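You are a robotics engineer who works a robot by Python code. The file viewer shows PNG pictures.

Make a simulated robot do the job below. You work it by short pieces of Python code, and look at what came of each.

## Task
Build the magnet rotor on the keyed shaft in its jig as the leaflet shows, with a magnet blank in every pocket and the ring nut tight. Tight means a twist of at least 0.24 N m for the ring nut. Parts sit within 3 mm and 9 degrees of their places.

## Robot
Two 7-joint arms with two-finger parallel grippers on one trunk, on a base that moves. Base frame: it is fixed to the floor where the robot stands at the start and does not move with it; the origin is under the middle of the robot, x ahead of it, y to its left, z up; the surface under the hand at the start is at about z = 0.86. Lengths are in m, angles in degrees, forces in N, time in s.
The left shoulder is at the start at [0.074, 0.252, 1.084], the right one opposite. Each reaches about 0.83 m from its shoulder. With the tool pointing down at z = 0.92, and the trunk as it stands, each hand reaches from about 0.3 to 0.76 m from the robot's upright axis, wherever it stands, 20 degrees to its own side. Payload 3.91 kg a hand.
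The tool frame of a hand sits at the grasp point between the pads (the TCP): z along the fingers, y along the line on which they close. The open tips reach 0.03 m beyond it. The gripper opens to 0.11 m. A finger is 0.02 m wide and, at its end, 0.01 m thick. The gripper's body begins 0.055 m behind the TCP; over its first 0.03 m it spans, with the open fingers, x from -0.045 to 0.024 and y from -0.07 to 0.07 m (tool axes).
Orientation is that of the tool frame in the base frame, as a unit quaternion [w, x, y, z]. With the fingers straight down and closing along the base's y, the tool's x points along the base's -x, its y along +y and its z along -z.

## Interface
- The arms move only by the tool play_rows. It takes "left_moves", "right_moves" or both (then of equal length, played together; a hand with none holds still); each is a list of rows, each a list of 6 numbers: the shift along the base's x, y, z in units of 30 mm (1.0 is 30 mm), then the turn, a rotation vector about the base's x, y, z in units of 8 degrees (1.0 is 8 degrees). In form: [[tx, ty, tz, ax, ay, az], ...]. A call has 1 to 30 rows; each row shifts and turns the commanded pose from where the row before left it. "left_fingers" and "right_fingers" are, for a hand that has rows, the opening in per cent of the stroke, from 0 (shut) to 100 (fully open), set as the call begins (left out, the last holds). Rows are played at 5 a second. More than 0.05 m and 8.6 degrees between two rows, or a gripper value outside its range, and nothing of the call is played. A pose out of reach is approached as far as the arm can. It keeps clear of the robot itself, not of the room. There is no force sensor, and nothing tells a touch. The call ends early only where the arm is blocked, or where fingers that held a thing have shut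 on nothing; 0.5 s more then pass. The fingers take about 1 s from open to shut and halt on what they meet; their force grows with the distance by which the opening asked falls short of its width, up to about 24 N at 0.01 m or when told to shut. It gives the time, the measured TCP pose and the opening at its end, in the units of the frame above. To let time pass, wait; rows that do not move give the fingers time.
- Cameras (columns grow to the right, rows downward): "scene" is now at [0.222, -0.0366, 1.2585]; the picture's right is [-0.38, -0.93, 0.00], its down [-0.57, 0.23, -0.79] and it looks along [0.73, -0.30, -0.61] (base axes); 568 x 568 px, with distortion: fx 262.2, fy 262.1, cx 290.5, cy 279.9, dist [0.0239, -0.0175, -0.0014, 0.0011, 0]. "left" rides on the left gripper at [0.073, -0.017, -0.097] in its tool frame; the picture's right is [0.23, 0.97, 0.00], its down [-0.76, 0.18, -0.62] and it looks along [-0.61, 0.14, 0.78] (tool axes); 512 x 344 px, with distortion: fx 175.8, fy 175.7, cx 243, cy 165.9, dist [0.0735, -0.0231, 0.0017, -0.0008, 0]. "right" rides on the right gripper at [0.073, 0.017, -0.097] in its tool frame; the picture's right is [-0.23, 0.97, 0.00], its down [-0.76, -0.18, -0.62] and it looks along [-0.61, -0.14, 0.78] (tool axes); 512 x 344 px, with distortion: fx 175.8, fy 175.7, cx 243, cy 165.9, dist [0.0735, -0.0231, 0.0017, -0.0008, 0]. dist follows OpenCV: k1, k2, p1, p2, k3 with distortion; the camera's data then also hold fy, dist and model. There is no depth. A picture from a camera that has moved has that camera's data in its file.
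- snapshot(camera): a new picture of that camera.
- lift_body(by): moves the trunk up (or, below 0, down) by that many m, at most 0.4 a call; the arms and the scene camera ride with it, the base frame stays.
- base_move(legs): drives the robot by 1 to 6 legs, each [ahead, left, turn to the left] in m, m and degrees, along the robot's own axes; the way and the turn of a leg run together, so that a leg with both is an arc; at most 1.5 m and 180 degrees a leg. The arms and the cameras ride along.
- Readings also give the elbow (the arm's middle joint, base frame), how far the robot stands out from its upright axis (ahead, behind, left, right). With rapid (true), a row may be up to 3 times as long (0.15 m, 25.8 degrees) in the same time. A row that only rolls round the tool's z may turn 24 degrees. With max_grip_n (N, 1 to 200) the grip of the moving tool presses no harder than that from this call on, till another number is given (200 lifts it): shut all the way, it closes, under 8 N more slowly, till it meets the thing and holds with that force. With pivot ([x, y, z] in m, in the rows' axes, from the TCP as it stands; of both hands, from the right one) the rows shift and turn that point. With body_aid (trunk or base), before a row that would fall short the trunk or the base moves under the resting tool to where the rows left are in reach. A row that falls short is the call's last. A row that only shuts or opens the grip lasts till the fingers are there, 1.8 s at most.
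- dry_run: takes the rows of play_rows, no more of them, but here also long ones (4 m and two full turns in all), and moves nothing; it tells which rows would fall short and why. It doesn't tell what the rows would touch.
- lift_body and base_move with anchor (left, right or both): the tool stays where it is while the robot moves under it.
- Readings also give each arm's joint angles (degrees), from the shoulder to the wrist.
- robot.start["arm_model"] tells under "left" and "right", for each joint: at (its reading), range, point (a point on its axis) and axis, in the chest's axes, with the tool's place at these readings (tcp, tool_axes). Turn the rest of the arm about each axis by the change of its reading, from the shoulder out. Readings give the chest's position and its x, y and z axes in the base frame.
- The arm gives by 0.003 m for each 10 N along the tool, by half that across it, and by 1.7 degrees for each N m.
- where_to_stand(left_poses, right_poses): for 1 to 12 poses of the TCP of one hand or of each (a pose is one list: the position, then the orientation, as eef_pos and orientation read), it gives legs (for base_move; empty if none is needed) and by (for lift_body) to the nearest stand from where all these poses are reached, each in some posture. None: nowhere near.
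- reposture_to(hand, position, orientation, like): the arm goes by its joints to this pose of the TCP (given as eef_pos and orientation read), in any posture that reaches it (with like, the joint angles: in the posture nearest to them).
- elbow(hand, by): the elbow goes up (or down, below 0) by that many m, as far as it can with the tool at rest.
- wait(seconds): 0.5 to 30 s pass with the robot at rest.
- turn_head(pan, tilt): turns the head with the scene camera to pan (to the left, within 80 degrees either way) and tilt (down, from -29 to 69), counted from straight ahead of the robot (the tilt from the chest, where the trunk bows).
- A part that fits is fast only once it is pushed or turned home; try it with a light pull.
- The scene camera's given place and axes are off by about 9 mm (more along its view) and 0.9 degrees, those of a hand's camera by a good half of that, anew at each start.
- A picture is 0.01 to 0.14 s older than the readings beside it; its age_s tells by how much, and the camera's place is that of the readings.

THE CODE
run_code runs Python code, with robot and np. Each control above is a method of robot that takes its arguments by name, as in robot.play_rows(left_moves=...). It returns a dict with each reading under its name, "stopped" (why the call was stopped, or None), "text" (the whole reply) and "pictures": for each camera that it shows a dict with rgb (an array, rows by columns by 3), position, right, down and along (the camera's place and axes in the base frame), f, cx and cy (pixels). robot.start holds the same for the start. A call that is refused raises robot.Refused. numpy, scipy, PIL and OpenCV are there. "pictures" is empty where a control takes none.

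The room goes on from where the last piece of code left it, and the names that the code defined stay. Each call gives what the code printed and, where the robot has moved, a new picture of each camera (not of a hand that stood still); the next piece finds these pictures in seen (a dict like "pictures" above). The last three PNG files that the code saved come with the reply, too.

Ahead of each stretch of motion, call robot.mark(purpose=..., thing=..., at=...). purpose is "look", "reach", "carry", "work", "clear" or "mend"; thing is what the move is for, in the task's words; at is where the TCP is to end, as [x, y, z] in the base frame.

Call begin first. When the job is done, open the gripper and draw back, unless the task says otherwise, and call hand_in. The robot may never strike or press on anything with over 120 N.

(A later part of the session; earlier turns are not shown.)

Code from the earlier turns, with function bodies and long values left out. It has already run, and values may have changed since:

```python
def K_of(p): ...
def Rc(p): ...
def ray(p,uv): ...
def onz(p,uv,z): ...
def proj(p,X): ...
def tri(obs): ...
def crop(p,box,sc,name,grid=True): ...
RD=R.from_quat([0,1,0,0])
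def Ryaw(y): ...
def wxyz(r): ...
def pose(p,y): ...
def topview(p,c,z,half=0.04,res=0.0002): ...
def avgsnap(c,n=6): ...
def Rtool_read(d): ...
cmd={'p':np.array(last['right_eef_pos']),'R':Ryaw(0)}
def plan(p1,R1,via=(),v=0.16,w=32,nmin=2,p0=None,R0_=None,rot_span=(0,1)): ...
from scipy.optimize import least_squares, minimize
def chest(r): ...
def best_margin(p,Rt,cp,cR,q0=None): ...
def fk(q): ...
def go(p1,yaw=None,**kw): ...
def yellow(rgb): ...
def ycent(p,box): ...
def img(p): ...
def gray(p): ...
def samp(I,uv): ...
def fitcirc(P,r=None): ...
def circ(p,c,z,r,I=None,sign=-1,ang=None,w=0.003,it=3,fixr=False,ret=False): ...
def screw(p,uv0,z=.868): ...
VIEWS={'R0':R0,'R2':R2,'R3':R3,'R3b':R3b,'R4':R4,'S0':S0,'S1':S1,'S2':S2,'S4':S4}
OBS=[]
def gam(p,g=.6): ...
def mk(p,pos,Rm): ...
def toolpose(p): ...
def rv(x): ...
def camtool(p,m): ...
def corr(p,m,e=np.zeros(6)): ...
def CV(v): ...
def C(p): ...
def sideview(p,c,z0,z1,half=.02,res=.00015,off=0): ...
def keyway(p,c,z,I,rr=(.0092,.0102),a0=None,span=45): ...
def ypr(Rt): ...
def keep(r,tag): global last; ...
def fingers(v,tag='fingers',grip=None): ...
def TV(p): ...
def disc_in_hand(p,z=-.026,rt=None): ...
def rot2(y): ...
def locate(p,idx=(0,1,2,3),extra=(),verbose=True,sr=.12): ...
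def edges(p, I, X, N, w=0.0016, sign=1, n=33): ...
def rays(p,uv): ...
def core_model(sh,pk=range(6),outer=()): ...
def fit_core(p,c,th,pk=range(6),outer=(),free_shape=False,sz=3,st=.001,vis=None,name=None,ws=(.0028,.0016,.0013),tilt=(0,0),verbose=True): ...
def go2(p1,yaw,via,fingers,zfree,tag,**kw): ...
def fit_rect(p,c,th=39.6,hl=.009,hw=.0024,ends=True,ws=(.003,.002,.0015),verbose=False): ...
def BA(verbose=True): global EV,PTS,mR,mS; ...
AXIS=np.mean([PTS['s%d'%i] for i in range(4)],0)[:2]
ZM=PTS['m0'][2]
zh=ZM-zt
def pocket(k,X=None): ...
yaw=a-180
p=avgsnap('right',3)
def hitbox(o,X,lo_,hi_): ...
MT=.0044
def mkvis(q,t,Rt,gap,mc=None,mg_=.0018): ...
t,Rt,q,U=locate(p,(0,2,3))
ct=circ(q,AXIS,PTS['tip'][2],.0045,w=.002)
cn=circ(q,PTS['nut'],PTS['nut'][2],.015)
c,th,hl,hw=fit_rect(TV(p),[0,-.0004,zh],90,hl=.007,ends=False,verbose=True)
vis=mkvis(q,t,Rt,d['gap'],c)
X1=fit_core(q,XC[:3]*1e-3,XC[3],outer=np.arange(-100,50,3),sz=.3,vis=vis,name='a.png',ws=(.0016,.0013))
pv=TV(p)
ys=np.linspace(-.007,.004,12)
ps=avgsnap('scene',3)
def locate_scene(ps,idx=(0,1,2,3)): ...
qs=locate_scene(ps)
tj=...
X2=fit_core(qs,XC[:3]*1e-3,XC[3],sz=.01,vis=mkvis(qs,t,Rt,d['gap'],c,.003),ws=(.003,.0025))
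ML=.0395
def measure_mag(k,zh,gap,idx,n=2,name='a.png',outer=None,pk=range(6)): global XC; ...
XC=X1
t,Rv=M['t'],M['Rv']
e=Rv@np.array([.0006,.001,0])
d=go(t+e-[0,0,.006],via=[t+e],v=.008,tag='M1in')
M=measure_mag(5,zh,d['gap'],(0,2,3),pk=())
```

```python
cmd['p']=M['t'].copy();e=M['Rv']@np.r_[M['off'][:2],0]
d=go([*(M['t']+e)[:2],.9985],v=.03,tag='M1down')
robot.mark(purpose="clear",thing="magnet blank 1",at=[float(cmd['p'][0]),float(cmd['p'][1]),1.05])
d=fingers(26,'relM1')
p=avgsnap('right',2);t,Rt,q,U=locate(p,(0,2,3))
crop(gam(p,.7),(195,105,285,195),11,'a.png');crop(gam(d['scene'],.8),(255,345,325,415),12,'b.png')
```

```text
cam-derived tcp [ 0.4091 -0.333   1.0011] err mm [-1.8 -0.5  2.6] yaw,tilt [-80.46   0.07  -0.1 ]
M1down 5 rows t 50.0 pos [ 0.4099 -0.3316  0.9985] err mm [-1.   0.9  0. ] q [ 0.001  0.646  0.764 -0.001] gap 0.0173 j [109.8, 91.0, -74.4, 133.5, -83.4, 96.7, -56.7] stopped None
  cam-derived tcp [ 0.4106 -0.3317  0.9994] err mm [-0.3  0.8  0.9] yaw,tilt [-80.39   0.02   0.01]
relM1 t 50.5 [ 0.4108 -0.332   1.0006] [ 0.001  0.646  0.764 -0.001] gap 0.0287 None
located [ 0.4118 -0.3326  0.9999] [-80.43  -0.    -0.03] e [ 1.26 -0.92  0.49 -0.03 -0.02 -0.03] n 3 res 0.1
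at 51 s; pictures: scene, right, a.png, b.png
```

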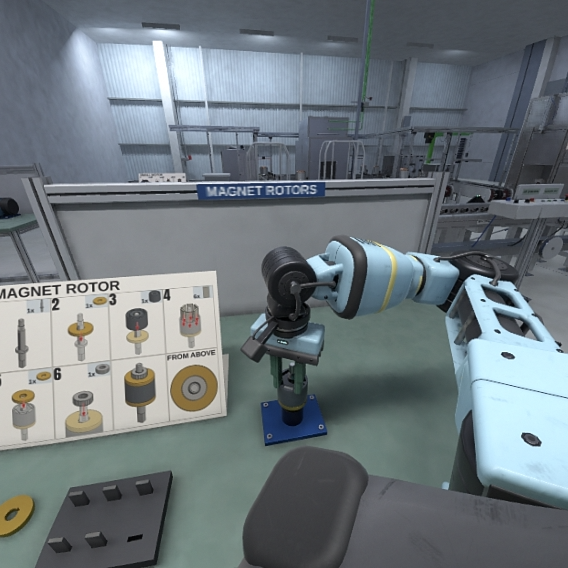

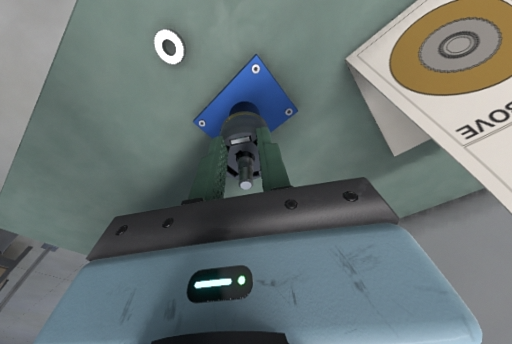

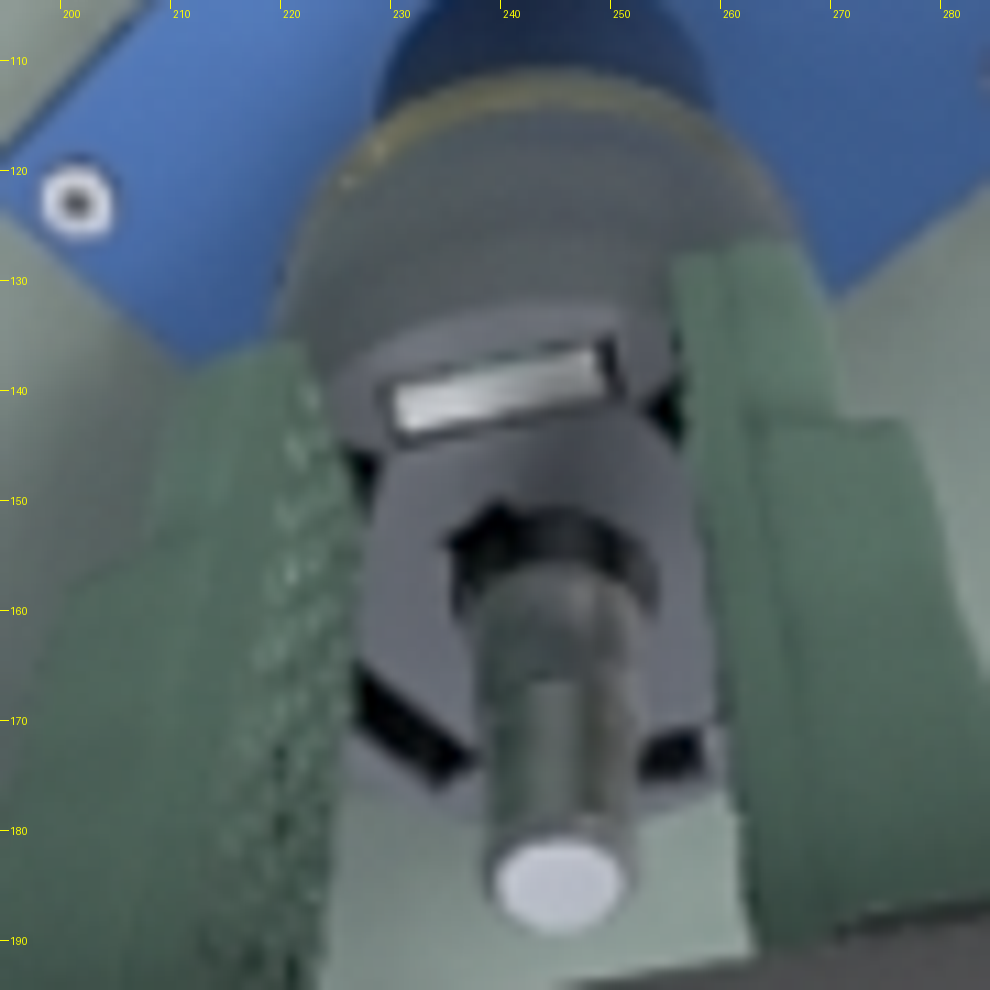

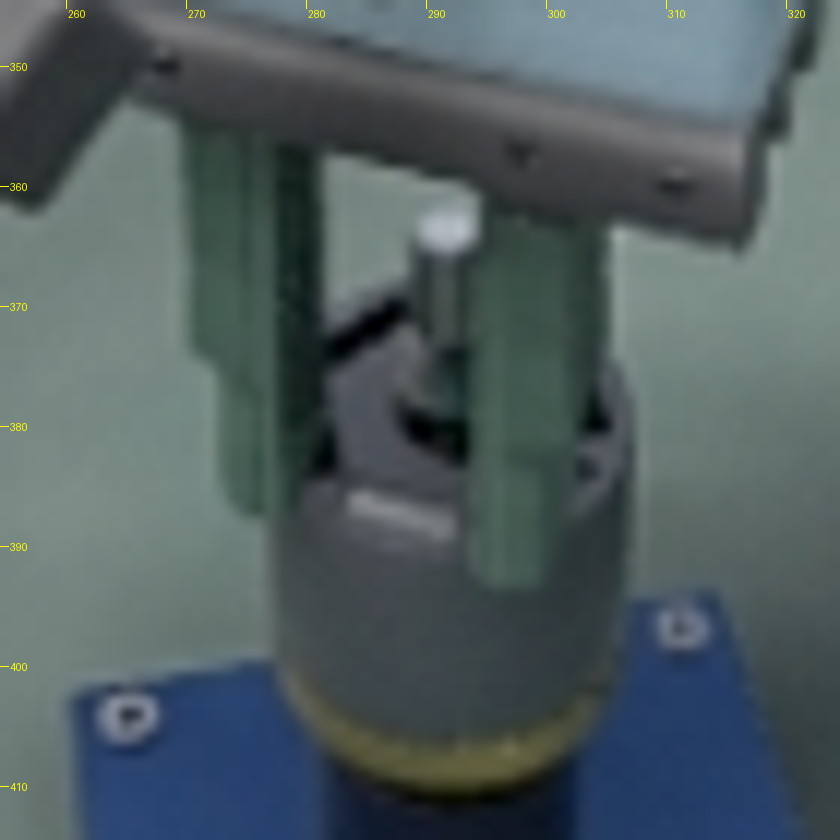

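```python
XC=fit_core(q,XC[:3]*1e-3,XC[3],pk=(0,1,2,3,4),outer=np.arange(-100,50,3),sz=.2,vis=mkvis(q,t,Rt,d['gap']),ws=(.0016,.0013))
XC[3]=129.55
LEFT=[0,1,2,4,5]
def pick(i,n):
    global zh,c_in
    m=PTS['m%d'%i];p0=cmd['p'].copy()
    robot.mark(purpose="reach",thing="magnet blank %d"%n,at=[float(m[0]),float(m[1]),0.924])
    d=go([m[0],m[1],.948],-50.4,via=[[p0[0],p0[1],1.058],[m[0]-.006,m[1]-.018,1.01]],v=.19,w=45,rot_span=(.15,.85),tag='overM%d'%n)
    z=(d['t_'][2]+d['pos'][2]+cmd['p'][2])/3
    c,th,hl,hw=fit_rect(TV(d['right']),[0,0,ZM-z],90,verbose=True)
    assert np.abs(c[:2]).max()<.005 and abs(hl-.0085)<.001 and abs(hw-.0022)<.0007 and abs(th-90)<4
    Rv=d['Rt']@RD.as_matrix().T;cmd['p']=m-Rv@c;tg=m[:2]-rot2(-50.4)@[0,-.0004]
    d=go([*tg,ZM+.018],via=[[*tg,.94]],v=.05,tag='atM%d'%n);zs=[d['t_'][2],d['pos'][2],cmd['p'][2]]
    c,th,hl,hw=fit_rect(TV(d['right']),[0,0,ZM-np.mean(zs)],90,verbose=True)
    assert np.abs(c[:2]).max()<.003 and abs(hl-.0085)<.001
    d=fingers(0,'gripM%d'%n,grip=16);zs+=[d['t_'][2],d['pos'][2]];zh=ZM-np.mean(zs)
    assert .015<d['gap']<.019
    c_in,th,hl,hw=fit_rect(TV(d['right']),[0,-.0004,zh],90,hl=.007,ends=False,verbose=True);print('zs',zs)
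    cmd['p']=(cmd['p']+m-d['Rt']@RD.as_matrix().T@c_in)/2;LEFT.remove(i)
    return d
def carry(k,yaw,n,zvia=1.06):
    P,a=pocket(k);yaw=yaw+((a-yaw+90)%180-90);tgt=P[:2]-rot2(yaw)@c_in[:2]+[-.0012,0]
    robot.mark(purpose="carry",thing="magnet blank %d into its pocket"%n,at=[float(tgt[0]),float(tgt[1]),0.998])
    p0=cmd['p'];u=(p0[:2]-tgt)/np.linalg.norm(p0[:2]-tgt)
    return go([*tgt,.966+.004+ML-zh],yaw,via=[[*p0[:2],1.0],[*(tgt+u*.1),zvia],[*tgt,zvia]],v=.17,w=45,rot_span=(.17,.8),tag='M%dover'%n)
cmd['p']=(cmd['p']+t)/2
d=pick(4,2)
# check the planned way past the shaft
def clearance(k,yaw,via_fn):
    P,a=pocket(k);tgt=P[:2];rows=np.array(plan(np.array([*tgt,1.027]),Ryaw(yaw),via_fn(tgt),v=.02));Q=cmd['p']+np.cumsum(rows[:,:3],0)*.03
    low=Q[:,2]+zh-ML<1.010;return np.linalg.norm(Q[low,:2]-AXIS,axis=1).min()
u=(cmd['p'][:2]-AXIS);u/=np.linalg.norm(u)
for zv in(1.07,1.075,1.08):print(zv,clearance(2,-80,lambda tg:[[*cmd['p'][:2],1.0],[*(tg+u*.1),zv],[*tg,zv]]))
```

```text
core [ 414.04 -354.59  965.94  129.52    0.      0.     18.39   24.31    9.62] n 28 / 170 med res mm 0.076
  cam-derived tcp [ 0.5386 -0.052   0.947 ] err mm [-2.9 -0.2 -1. ] yaw,tilt [-50.39  -0.32  -0.02]
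overM2 13 rows t 53.6 pos [ 0.5396 -0.0501  0.9465] err mm [-1.8  1.7 -1.5] q [0.002 0.425 0.905 0.   ] gap 0.0283 j [109.9, 33.2, -84.1, 110.1, -94.2, 94.2, -53.2] stopped None
rect [  3.2657   2.358  -41.0722] 90.6 17.69 4.43
  cam-derived tcp [ 0.5452 -0.0534  0.9251] err mm [ 3.4 -1.9  1. ] yaw,tilt [-50.42  -0.27  -0.17]
atM2 4 rows t 54.6 pos [ 0.5444 -0.0522  0.9233] err mm [ 2.6 -0.7 -0.8] q [0.002 0.425 0.905 0.   ] gap 0.0283 j [107.7, 33.1, -85.5, 108.6, -96.9, 92.2, -54.5] stopped None
rect [ -1.0222  -1.6839 -18.0536] 90.4 17.13 4.82
  cam-derived tcp [ 0.5451 -0.0532  0.9237] err mm [ 3.3 -1.6 -0.4] yaw,tilt [-50.28   0.11   0.09]
gripM2 t 55.6 [ 0.5443 -0.0525  0.9232] [-0.002  0.424  0.906  0.001] gap 0.0171 None
rect [ -0.9813  -0.4001 -17.7778] 92.1 14.0 4.68
zs [np.float64(0.9250596357815153), np.float64(0.9233), np.float64(0.9240994796258708), np.float64(0.9237273076340252), np.float64(0.9232)]
1.07 0.01205958228678896
1.075 0.016982289536393965
1.08 0.01900943833923221
at 56 s; pictures: scene, right
```

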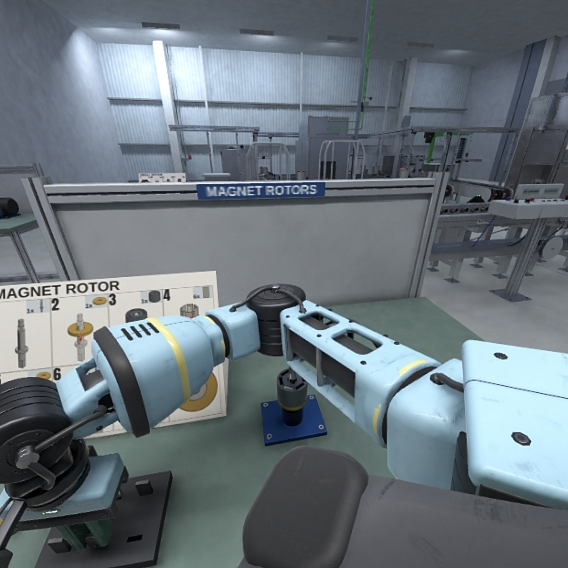

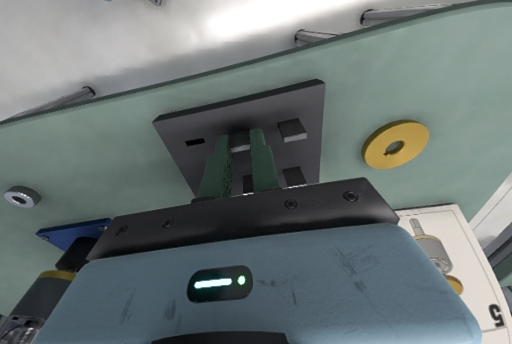

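```python
def carry(k,yaw,n,zvia=1.06):
    P,a=pocket(k);yaw=yaw+((a-yaw+90)%180-90);tgt=P[:2]-rot2(yaw)@c_in[:2]+[-.0005,0]
    robot.mark(purpose="carry",thing="magnet blank %d into its pocket"%n,at=[float(tgt[0]),float(tgt[1]),0.998])
    p0=cmd['p'];u=(p0[:2]-tgt)/np.linalg.norm(p0[:2]-tgt);out=(P[:2]-AXIS)*.3
    return go([*tgt,.966+.004+ML-zh],yaw,via=[[*p0[:2],1.0],[*(tgt+u*.1),zvia],[*(tgt+out),zvia]],v=.17,w=45,rot_span=(.17,.8),tag='M%dover'%n)
d=carry(2,-80.4,2,1.08)
M=measure_mag(2,zh,d['gap'],(0,2,3),pk=(0,1,2,3,4));print('move err',(M['t']-cmd['p'])*1e3)
crop(gam(M['p'],.7),(210,100,270,160),16,'b.png')
```

```text
cam-derived tcp [ 0.4182 -0.3768  1.0272] err mm [ 0.6 -0.3 -0.1] yaw,tilt [-80.6   -0.1    0.11]
M2over 18 rows t 59.5 pos [ 0.4185 -0.3763  1.0275] err mm [0.9 0.2 0.2] q [0.    0.647 0.763 0.001] gap 0.0171 j [113.6, 93.6, -73.2, 126.2, -81.2, 101.3, -65.8] stopped None
located [ 0.4193 -0.3771  1.0271] [-80.62  -0.11   0.1 ] e [ 1.11 -0.32 -0.05 -0.01 -0.02 -0.02] n 3 res 0.03
core [ 414.01 -354.13  965.18  129.36    0.     -0.     18.39   24.31    9.62] n 139 / 165 med res mm 0.102
mag top [ -0.84  -0.4  -17.78] 90.1 apparent L 40.15 pocket-foot [-1.28 -1.24 -4.65] dyaw -0.02
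move err [ 1.683  -0.5886 -0.179 ]
at 60 s; pictures: scene, right, a.png, b.png
```

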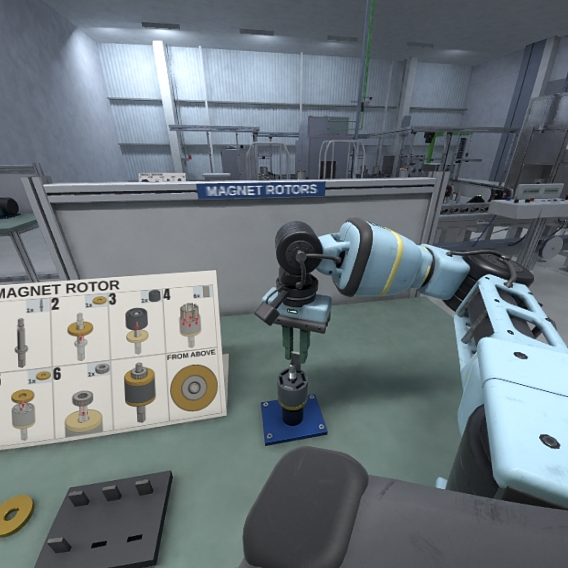

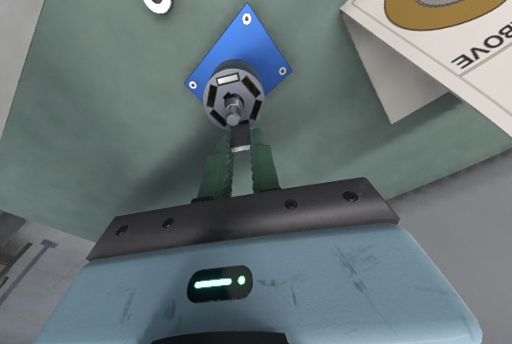

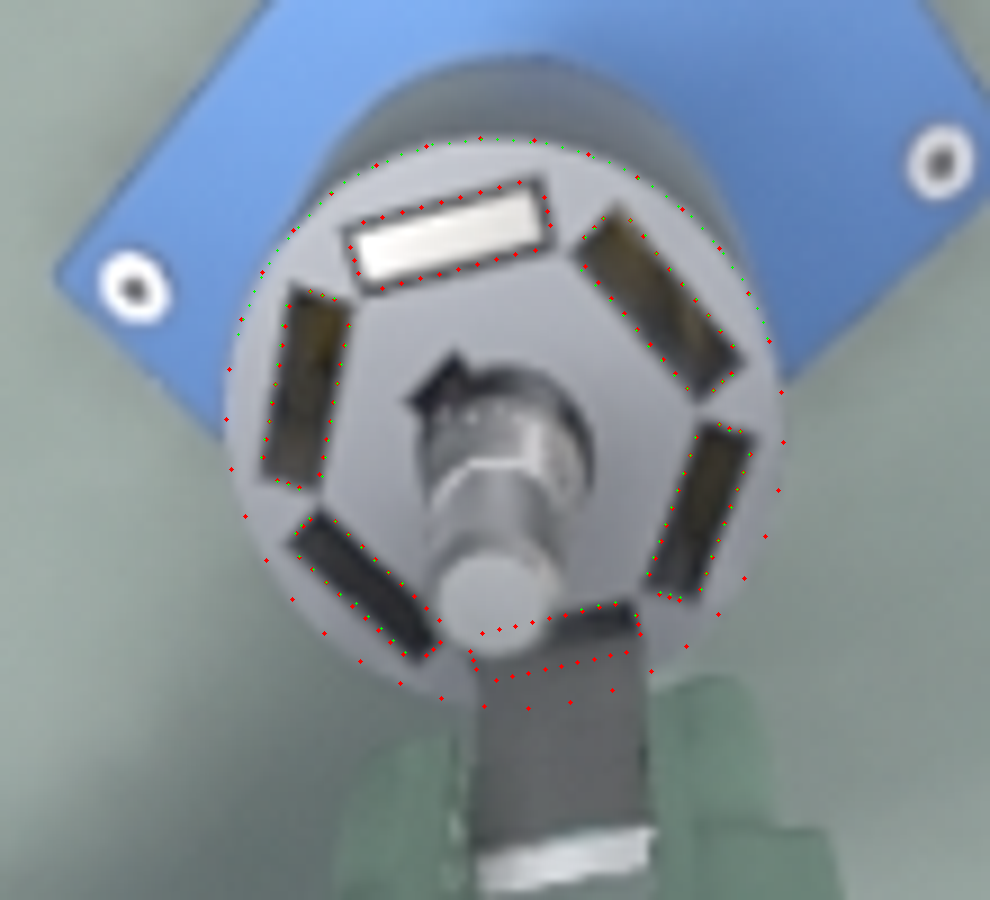

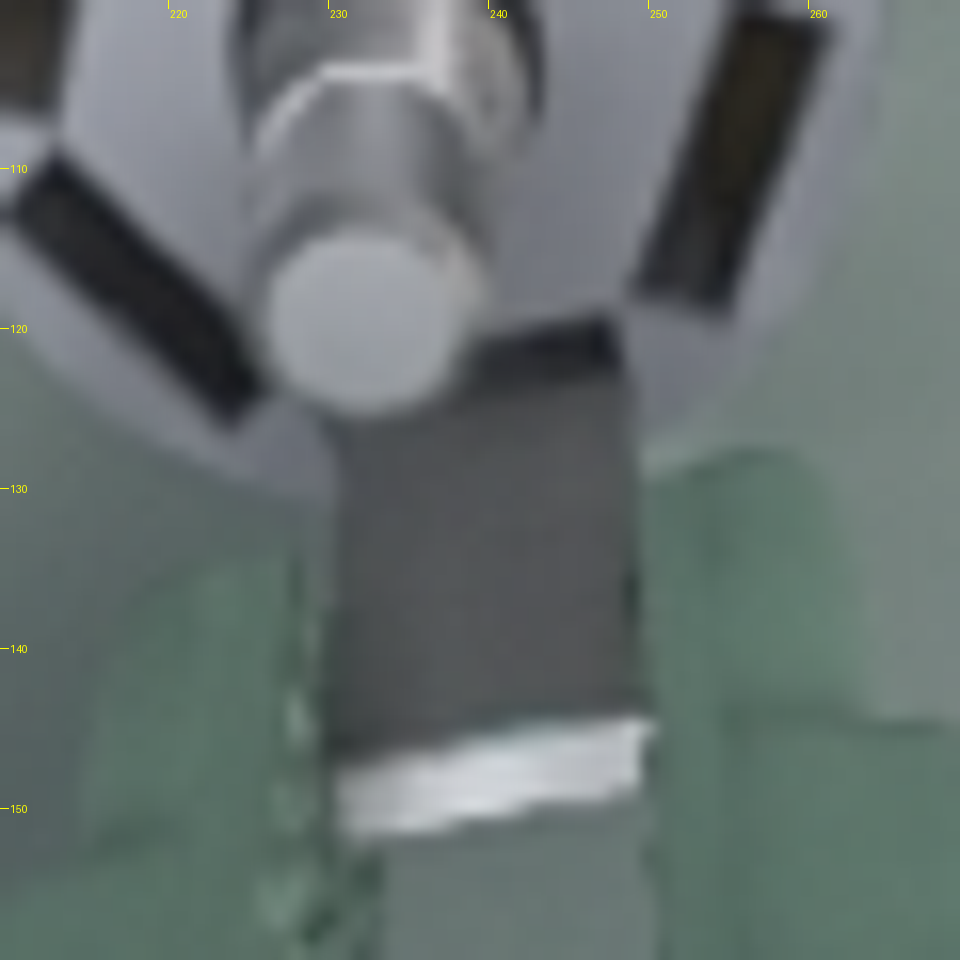

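```python
def start_in(k,dx,dy,n,idx,pk,depth=.004):
    global M,d
    t,Rv=M['t'],M['Rv'];cmd['p']=t.copy();e=Rv@np.array([dx,dy,0])*1e-3;e[2]=0
    h=t[2]+zh-ML-.966
    d=go(t+e-[0,0,h+depth],via=[t+e-[0,0,max(0,h-.003)]],v=.011,tag='M%din'%n)
    M=measure_mag(k,zh,d['gap'],idx,pk=pk);print('move err',(M['t']-cmd['p'])*1e3)
    crop(gam(M['p'],.7),(210,100,270,160),16,'b.png')
start_in(2,-1.3,-.7,2,(0,2,3),(0,1,3,4))
```

```text
cam-derived tcp [ 0.4192 -0.3755  1.0183] err mm [ 0.8  0.5 -0.9] yaw,tilt [-80.57  -0.01   0.12]
M2in 5 rows t 60.9 pos [ 0.4192 -0.3743  1.0188] err mm [ 0.8  1.7 -0.5] q [-0.002  0.647  0.763  0.001] gap 0.0172 j [112.6, 93.7, -73.8, 126.7, -82.0, 100.1, -65.7] stopped None
located [ 0.4191 -0.3757  1.0194] [-80.55   0.02   0.12] e [-0.08 -0.25  1.1   0.    0.03  0.02] n 3 res 0.07
core [ 414.7  -353.99  965.61  129.97    0.     -0.     18.39   24.31    9.62] n 133 / 141 med res mm 0.078
mag top [ -0.71  -0.4  -17.78] 89.1 apparent L 43.34 pocket-foot [ 0.01 -0.2   3.45] dyaw 0.52
move err [0.7079 0.2337 0.1628]
at 61 s; pictures: scene, right, a.png, b.png
```

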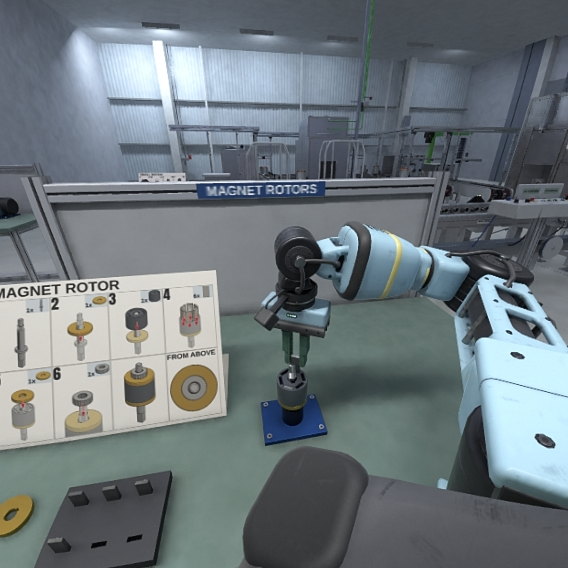

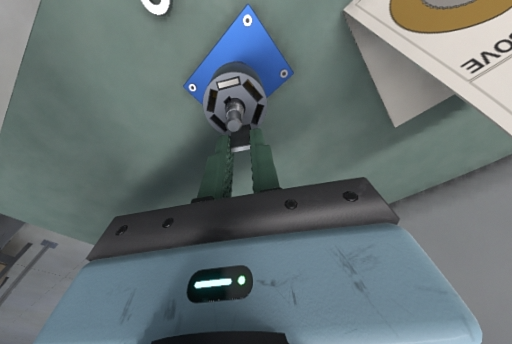

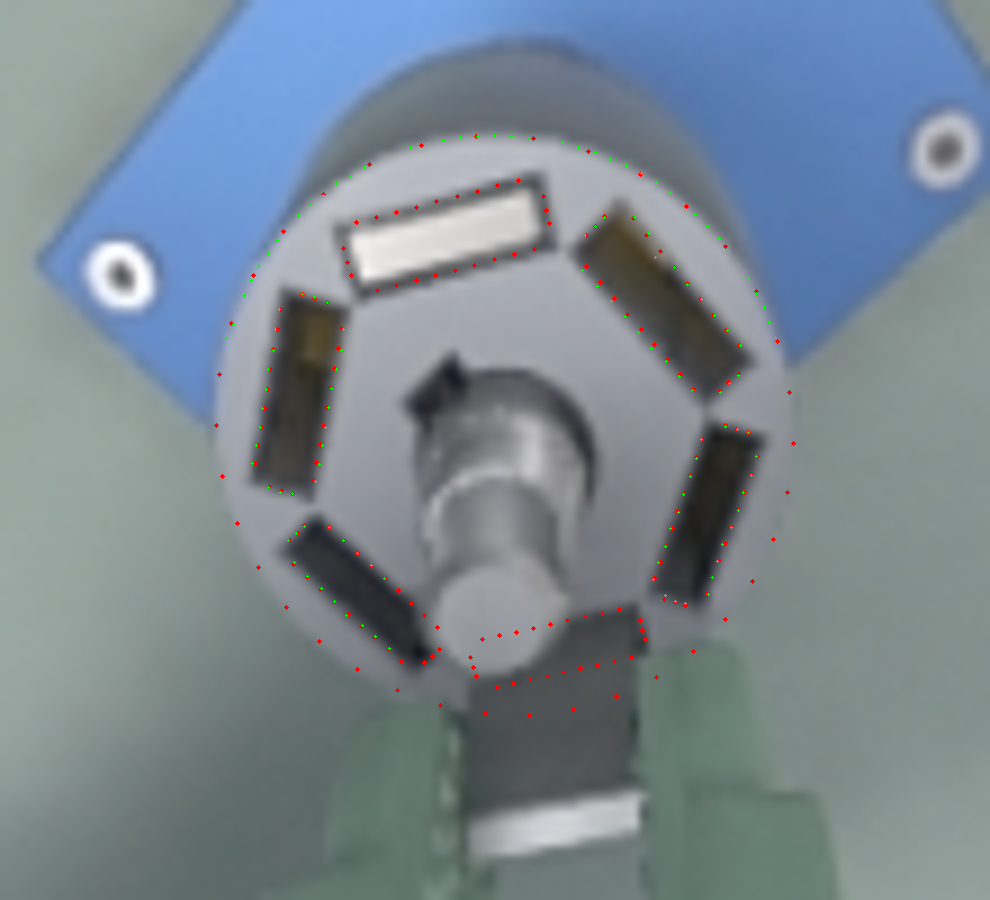

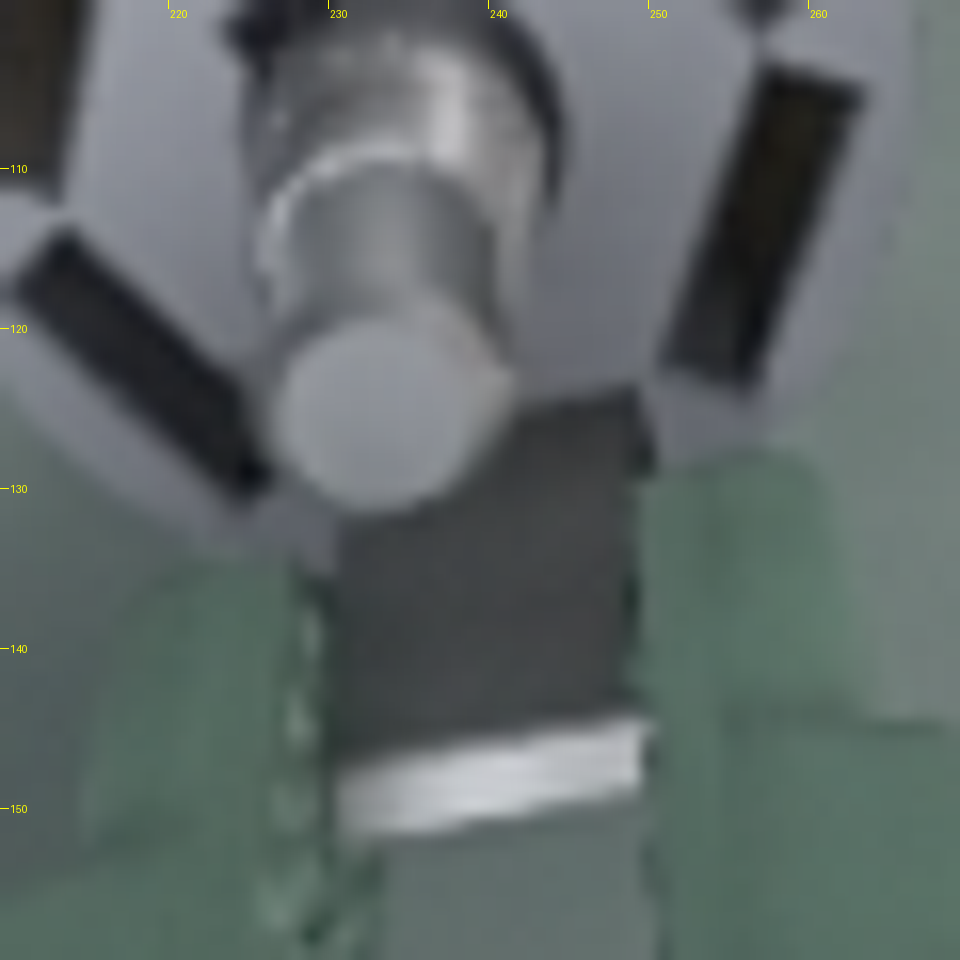

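```python
def vis_screws(p,gap,mc=None,held_r=None):
    q=C(p);t,Rt=toolpose(p);out=[];vis=mkvis(q,t,Rt,gap,mc,.002)
    a=np.radians(np.arange(0,360,45))
    for i in range(4):
        X=PTS['s%d'%i]+np.c_[np.cos(a),np.sin(a),0*a]*.0045;ok=vis(X).all()
        for z in np.r_[np.linspace(.92,.974,10),[] if held_r is None else [t[2]-.03,t[2]-.024]]:
            Pz=X+(q['position']-X)*((z-X[:,2])/(q['position'][2]-X[:,2]))[:,None]
            ok&=(np.linalg.norm(Pz[:,:2]-AXIS,axis=1)>.030).all()
        if ok:out.append(i)
    return tuple(out)
FULL=[5]
def finish(k,n):
    global XC,d
    cmd['p']=(cmd['p']+M['t'])/2;e=M['Rv']@np.r_[M['off'][:2],0]
    d=go([*(M['t']+e)[:2],.998],v=.035,tag='M%ddown'%n)
    robot.mark(purpose="clear",thing="magnet blank %d"%n,at=[float(cmd['p'][0]),float(cmd['p'][1]),1.05])
    d=fingers(26,'relM%d'%n);FULL.append(k)
    p=avgsnap('right',2);t,Rt,q,U=locate(p,vis_screws(p,d['gap']));print('move err',(t-cmd['p'])*1e3)
    cmd['p']=(cmd['p']+t)/2;a0=ypr(Rt)[0]+167-XC[3]
    X1=fit_core(q,[XC[0]*1e-3,XC[1]*1e-3,.966],XC[3],pk=[j for j in range(6) if j not in FULL],outer=a0+np.arange(-66,67,3),sz=.2,vis=mkvis(q,t,Rt,d['gap']),ws=(.0016,.0013))
    if np.abs(X1[:4]-XC[:4]).max()<2:XC=X1
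    crop(gam(p,.7),(190,85,290,195),9,'a.png');crop(gam(d['scene'],.8),(255,345,325,415),12,'b.png')
finish(2,2)
```

```text
cam-derived tcp [ 0.4192 -0.3758  1.    ] err mm [0.3 0.  2. ] yaw,tilt [-80.56   0.04   0.08]
M2down 4 rows t 61.9 pos [ 0.4187 -0.3761  0.9999] err mm [-0.2 -0.3  1.9] q [0.    0.647 0.763 0.001] gap 0.0172 j [110.4, 94.4, -75.5, 127.3, -84.2, 96.7, -66.1] stopped None
  cam-derived tcp [ 0.42   -0.3744  0.9995] err mm [1.1 1.3 1.5] yaw,tilt [-80.6    0.07   0.15]
relM2 t 62.8 [ 0.4197 -0.3751  0.9993] [-0.001  0.646  0.763  0.   ] gap 0.0282 None
located [ 0.4202 -0.3756  0.9998] [-80.55   0.08   0.13] e [ 0.12 -1.16  0.28 -0.02  0.01  0.06] n 3 res 0.03
move err [1.228  0.1764 1.7903]
core [ 414.51 -354.4   965.45  130.44    0.     -0.     18.39   24.31    9.62] n 121 / 141 med res mm 0.106
at 63 s; pictures: scene, right, a.png, b.png
```

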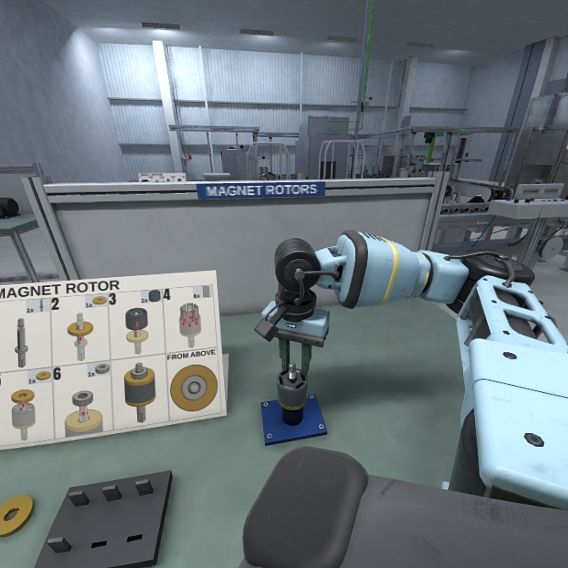

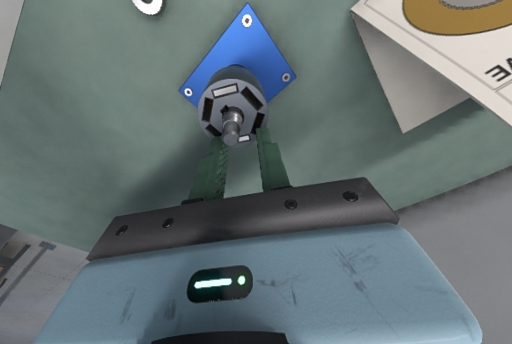

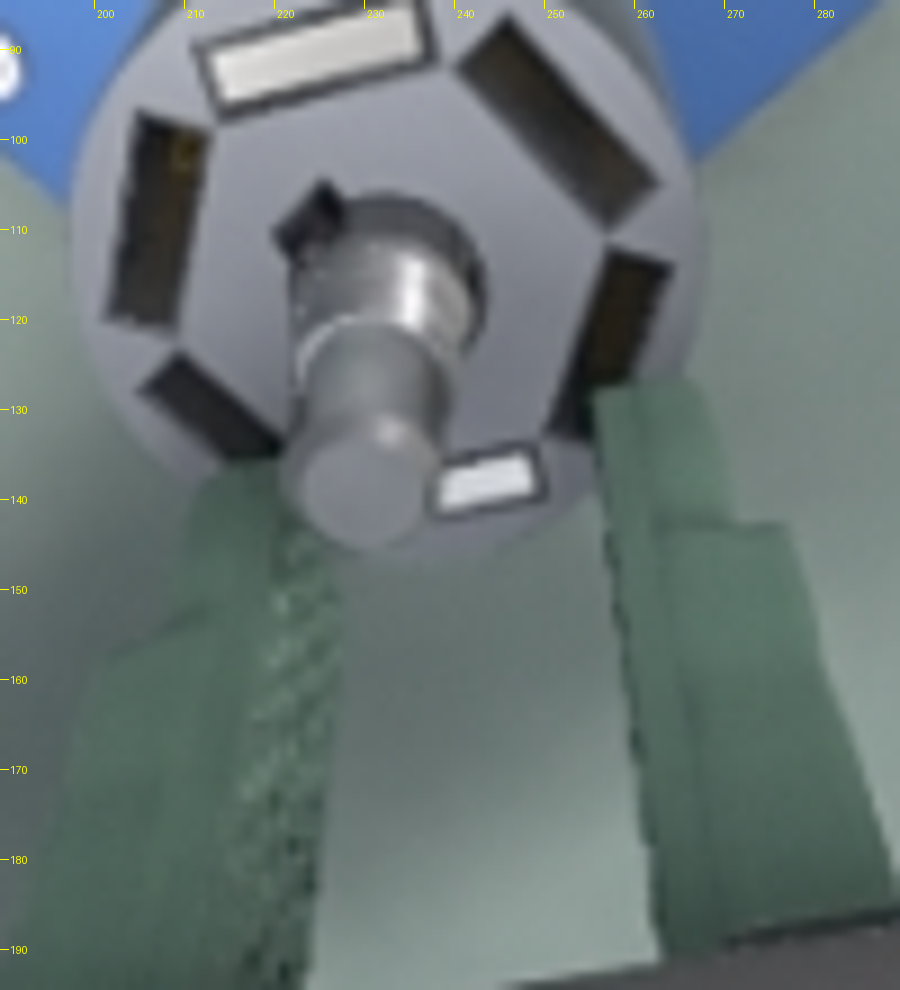

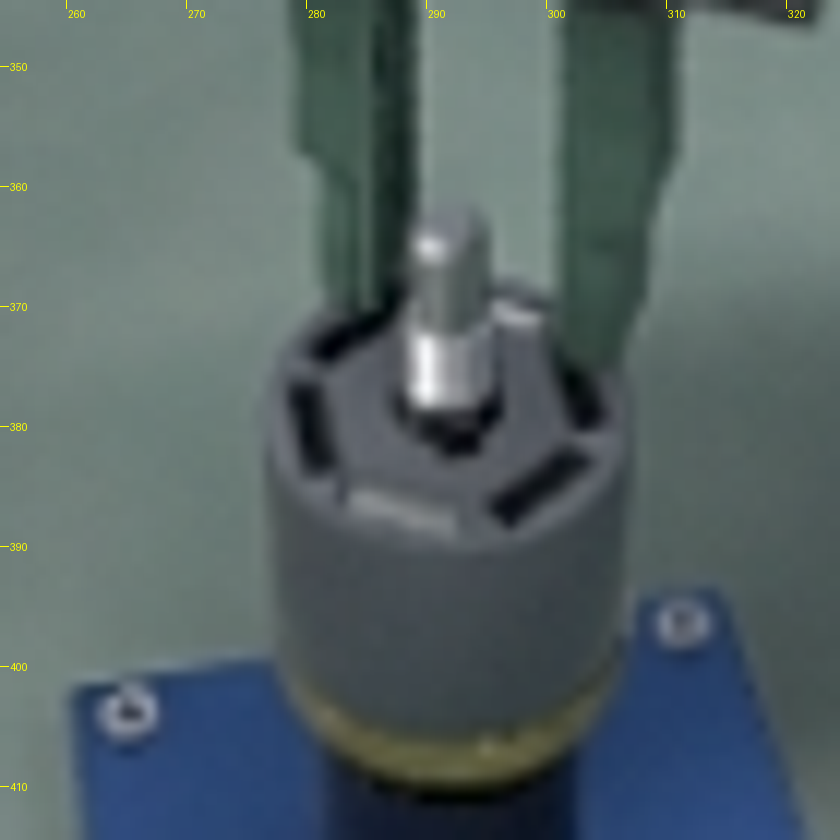

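```python
def pick(i,n,zup=1.072):
    global zh,c_in
    m=PTS['m%d'%i];p0=cmd['p'].copy()
    robot.mark(purpose="reach",thing="magnet blank %d"%n,at=[float(m[0]),float(m[1]),0.924])
    tg=m[:2]-rot2(-50.4)@[0,-.0004]
    d=go([*tg,.95],-50.4,via=[[p0[0],p0[1],zup],[m[0]-.004,m[1]-.012,1.015]],v=.19,w=45,rot_span=(.17,.85),tag='overM%d'%n)
    z=(d['t_'][2]+d['pos'][2]+cmd['p'][2])/3
    c,th,hl,hw=fit_rect(TV(d['right']),[0,0,ZM-z],90,verbose=True)
    assert np.abs(c[:2]).max()<.005 and abs(hl-.0085)<.001 and abs(hw-.0022)<.0007 and abs(th-90)<4
    Rv=d['Rt']@RD.as_matrix().T;cmd['p']=.45*cmd['p']+.55*(m-Rv@c)
    d=go([*tg,ZM+.018],via=[[*tg,.94]],v=.05,tag='atM%d'%n);zs=[d['t_'][2],d['pos'][2],cmd['p'][2]]
    c,th,hl,hw=fit_rect(TV(d['right']),[0,0,ZM-np.mean(zs)],90,verbose=True)
    assert np.abs(c[:2]).max()<.003 and abs(hl-.0085)<.001
    d=fingers(0,'gripM%d'%n,grip=16);zs+=[d['t_'][2],d['pos'][2]];zh=ZM-np.mean(zs)
    assert .015<d['gap']<.019
    c_in,th,hl,hw=fit_rect(TV(d['right']),[0,-.0004,zh],90,hl=.007,ends=False,verbose=True);print('zs',np.array(zs))
    cmd['p']=(cmd['p']+m-d['Rt']@RD.as_matrix().T@c_in)/2;LEFT.remove(i)
    return d
d=pick(5,3)
d=carry(0,-20,3,1.07)
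idx=vis_screws(d['right'],d['gap'],c_in);print(idx)
M=measure_mag(0,zh,d['gap'],idx,pk=(0,1,3,4));print('move err',(M['t']-cmd['p'])*1e3)
crop(gam(M['p'],.7),(210,100,270,160),16,'b.png')
```

```text
cam-derived tcp [ 0.5765 -0.0237  0.9501] err mm [ 0.  -0.6  0.1] yaw,tilt [-50.4   -0.15   0.07]
overM3 16 rows t 66.5 pos [ 0.5766 -0.0226  0.9495] err mm [ 0.1  0.5 -0.5] q [0.001 0.426 0.905 0.002] gap 0.0283 j [111.5, 26.5, -84.9, 98.9, -93.7, 93.5, -57.5] stopped None
rect [  0.4044   0.3356 -43.7688] 87.7 18.0 4.81
  cam-derived tcp [ 0.5779 -0.0228  0.9232] err mm [ 1.5  0.4 -0.9] yaw,tilt [-50.36  -0.09   0.06]
atM3 4 rows t 67.6 pos [ 0.5765 -0.0205  0.9234] err mm [ 0.   2.6 -0.7] q [0.    0.426 0.905 0.001] gap 0.0283 j [109.1, 26.2, -86.4, 98.5, -96.2, 91.3, -57.7] stopped None
rect [  2.06    -1.2552 -17.462 ] 88.9 17.11 4.59
  cam-derived tcp [ 0.5778 -0.0229  0.9231] err mm [ 1.4  0.3 -1. ] yaw,tilt [-50.36  -0.1    0.06]
gripM3 t 68.4 [ 0.5764 -0.0206  0.9233] [0.    0.426 0.905 0.001] gap 0.0174 None
rect [  2.0224  -0.4001 -17.3135] 88.4 14.0 4.64
zs [0.9232 0.9234 0.9241 0.9231 0.9233]
  cam-derived tcp [ 0.3939 -0.3485  1.0259] err mm [ 1.8 -2.3 -0.9] yaw,tilt [-19.41  -0.31   0.01]
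M3over 18 rows t 72.4 pos [ 0.3937 -0.3475  1.0252] err mm [ 1.6 -1.3 -1.6] q [ 0.002  0.168  0.986 -0.001] gap 0.0171 j [110.8, 95.2, -69.5, 134.0, -79.2, 100.3, -120.7] stopped None
(1, 2, 3)
located [ 0.3928 -0.3485  1.0259] [-19.37  -0.3    0.01] e [-1.17 -0.03 -0.01 -0.01  0.02  0.04] n 3 res 0.04
core [ 415.35 -353.9   966.05  130.59   -0.      0.     18.39   24.31    9.62] n 47 / 141 med res mm 0.088
mag top [  1.53  -0.42 -17.31] 86.1 apparent L 39.76 pocket-foot [-0.07  2.72 -3.08] dyaw -0.05
move err [ 0.6426 -2.2976 -0.8882]
at 72 s; pictures: scene, right, a.png, b.png
```

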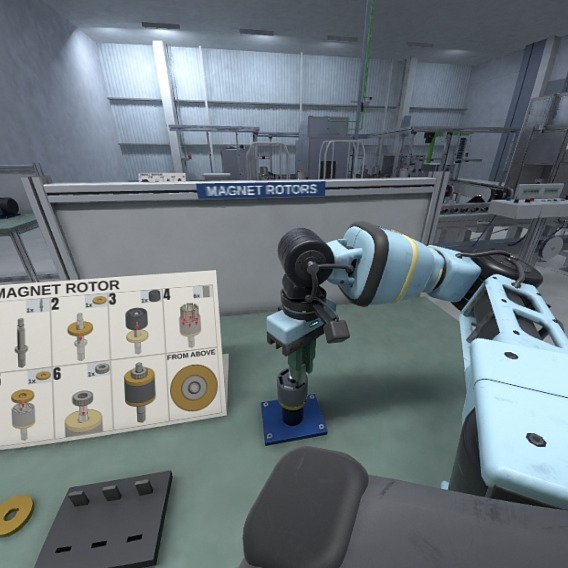

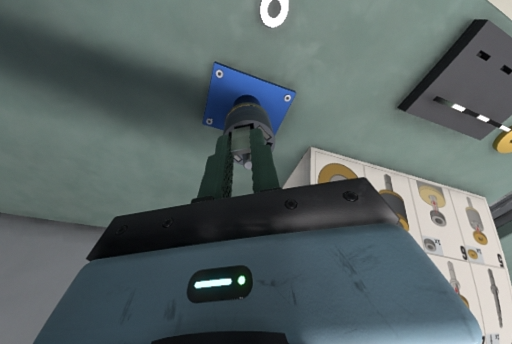

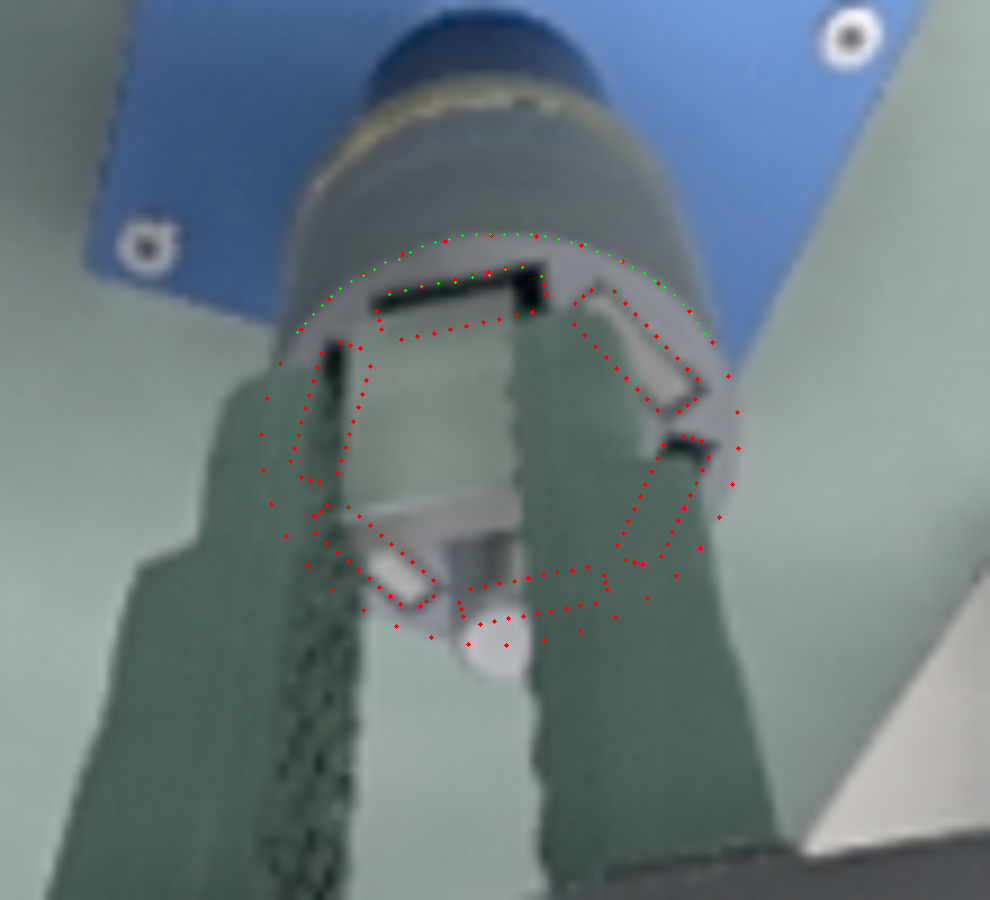

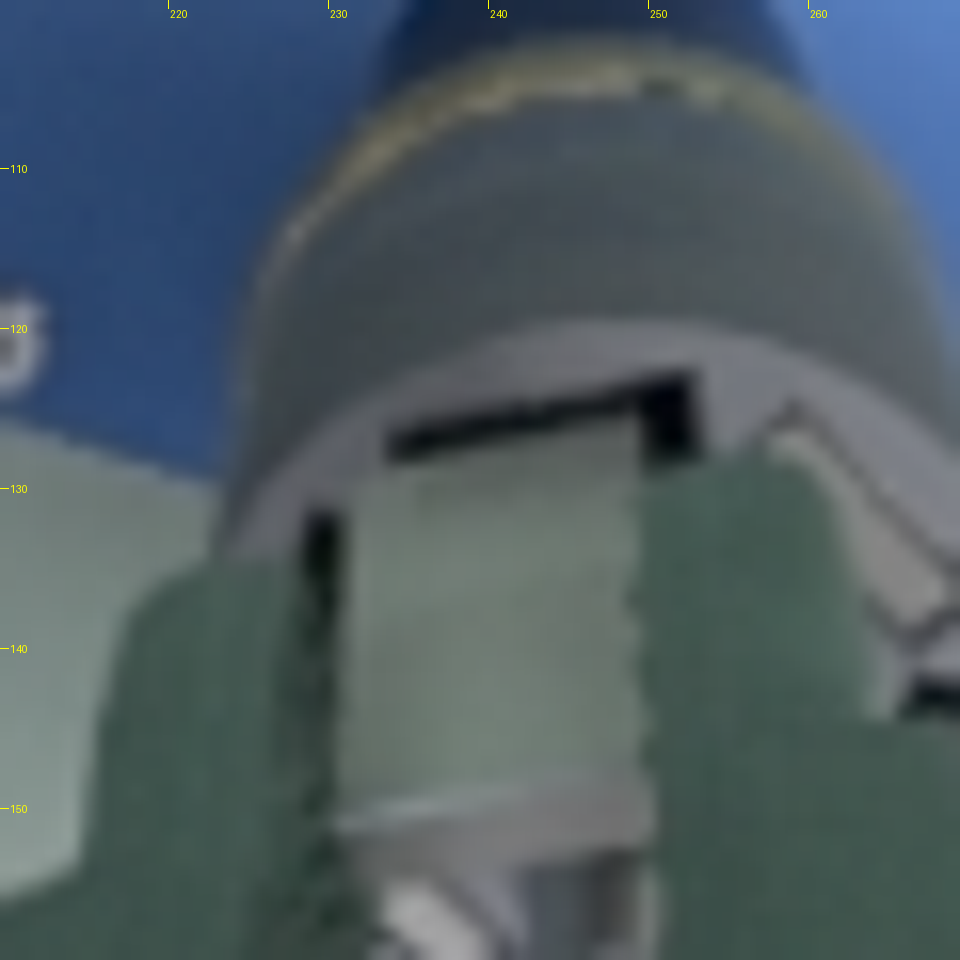

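```python
_mm=measure_mag
def measure_mag(k,zh,gap,idx,**kw):
    M=_mm(k,zh,gap,idx,**kw)
    foot=M['c'][0]+(40.6-M['L'])*.47e-3
    M['off_foot']=M['off'][0]+M['c'][0]-foot;M['off_grip']=M['off'][0]+M['c'][0]-c_in[0]
    print('radial by foot',round(M['off_foot']*1e3,2),'by grip picture',round(M['off_grip']*1e3,2))
    M['off'][0]=M['off_grip'];return M
def entered():
    return (M['t']-cmd['p'])[2]<.0014 and abs(M['c'][0]-c_in[0])<.0008 and np.abs(M['off'][:2]).max()<.0011
start_in(0,-.45,2.6,3,idx,())
if entered(): finish(0,3)
```

```text
cam-derived tcp [ 0.3928 -0.3443  1.0213] err mm [-0.4  1.6  2.5] yaw,tilt [-19.41  -0.29  -0.22]
M3in 6 rows t 73.7 pos [ 0.393  -0.342   1.0216] err mm [-0.2  3.9  2.8] q [ 0.003  0.168  0.986 -0.002] gap 0.0171 j [110.2, 94.8, -69.7, 134.9, -79.7, 99.7, -119.5] stopped None
located [ 0.3926 -0.3435  1.0216] [-19.44  -0.3   -0.21] e [-0.14  0.74  0.37  0.01 -0.02 -0.03] n 3 res 0.1
core [ 415.21 -352.82  966.   2284.79   -0.      0.     18.39   24.31    9.62] n 26 / 45 med res mm 0.059
mag top [  1.94  -0.45 -17.31] 82.7 apparent L 38.22 pocket-foot [0.84 1.45 1.15] dyaw -5.77
radial by foot -0.28 by grip picture 0.76
move err [-0.5517  2.3577  2.8296]
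at 74 s; pictures: scene, right, a.png, b.png
```

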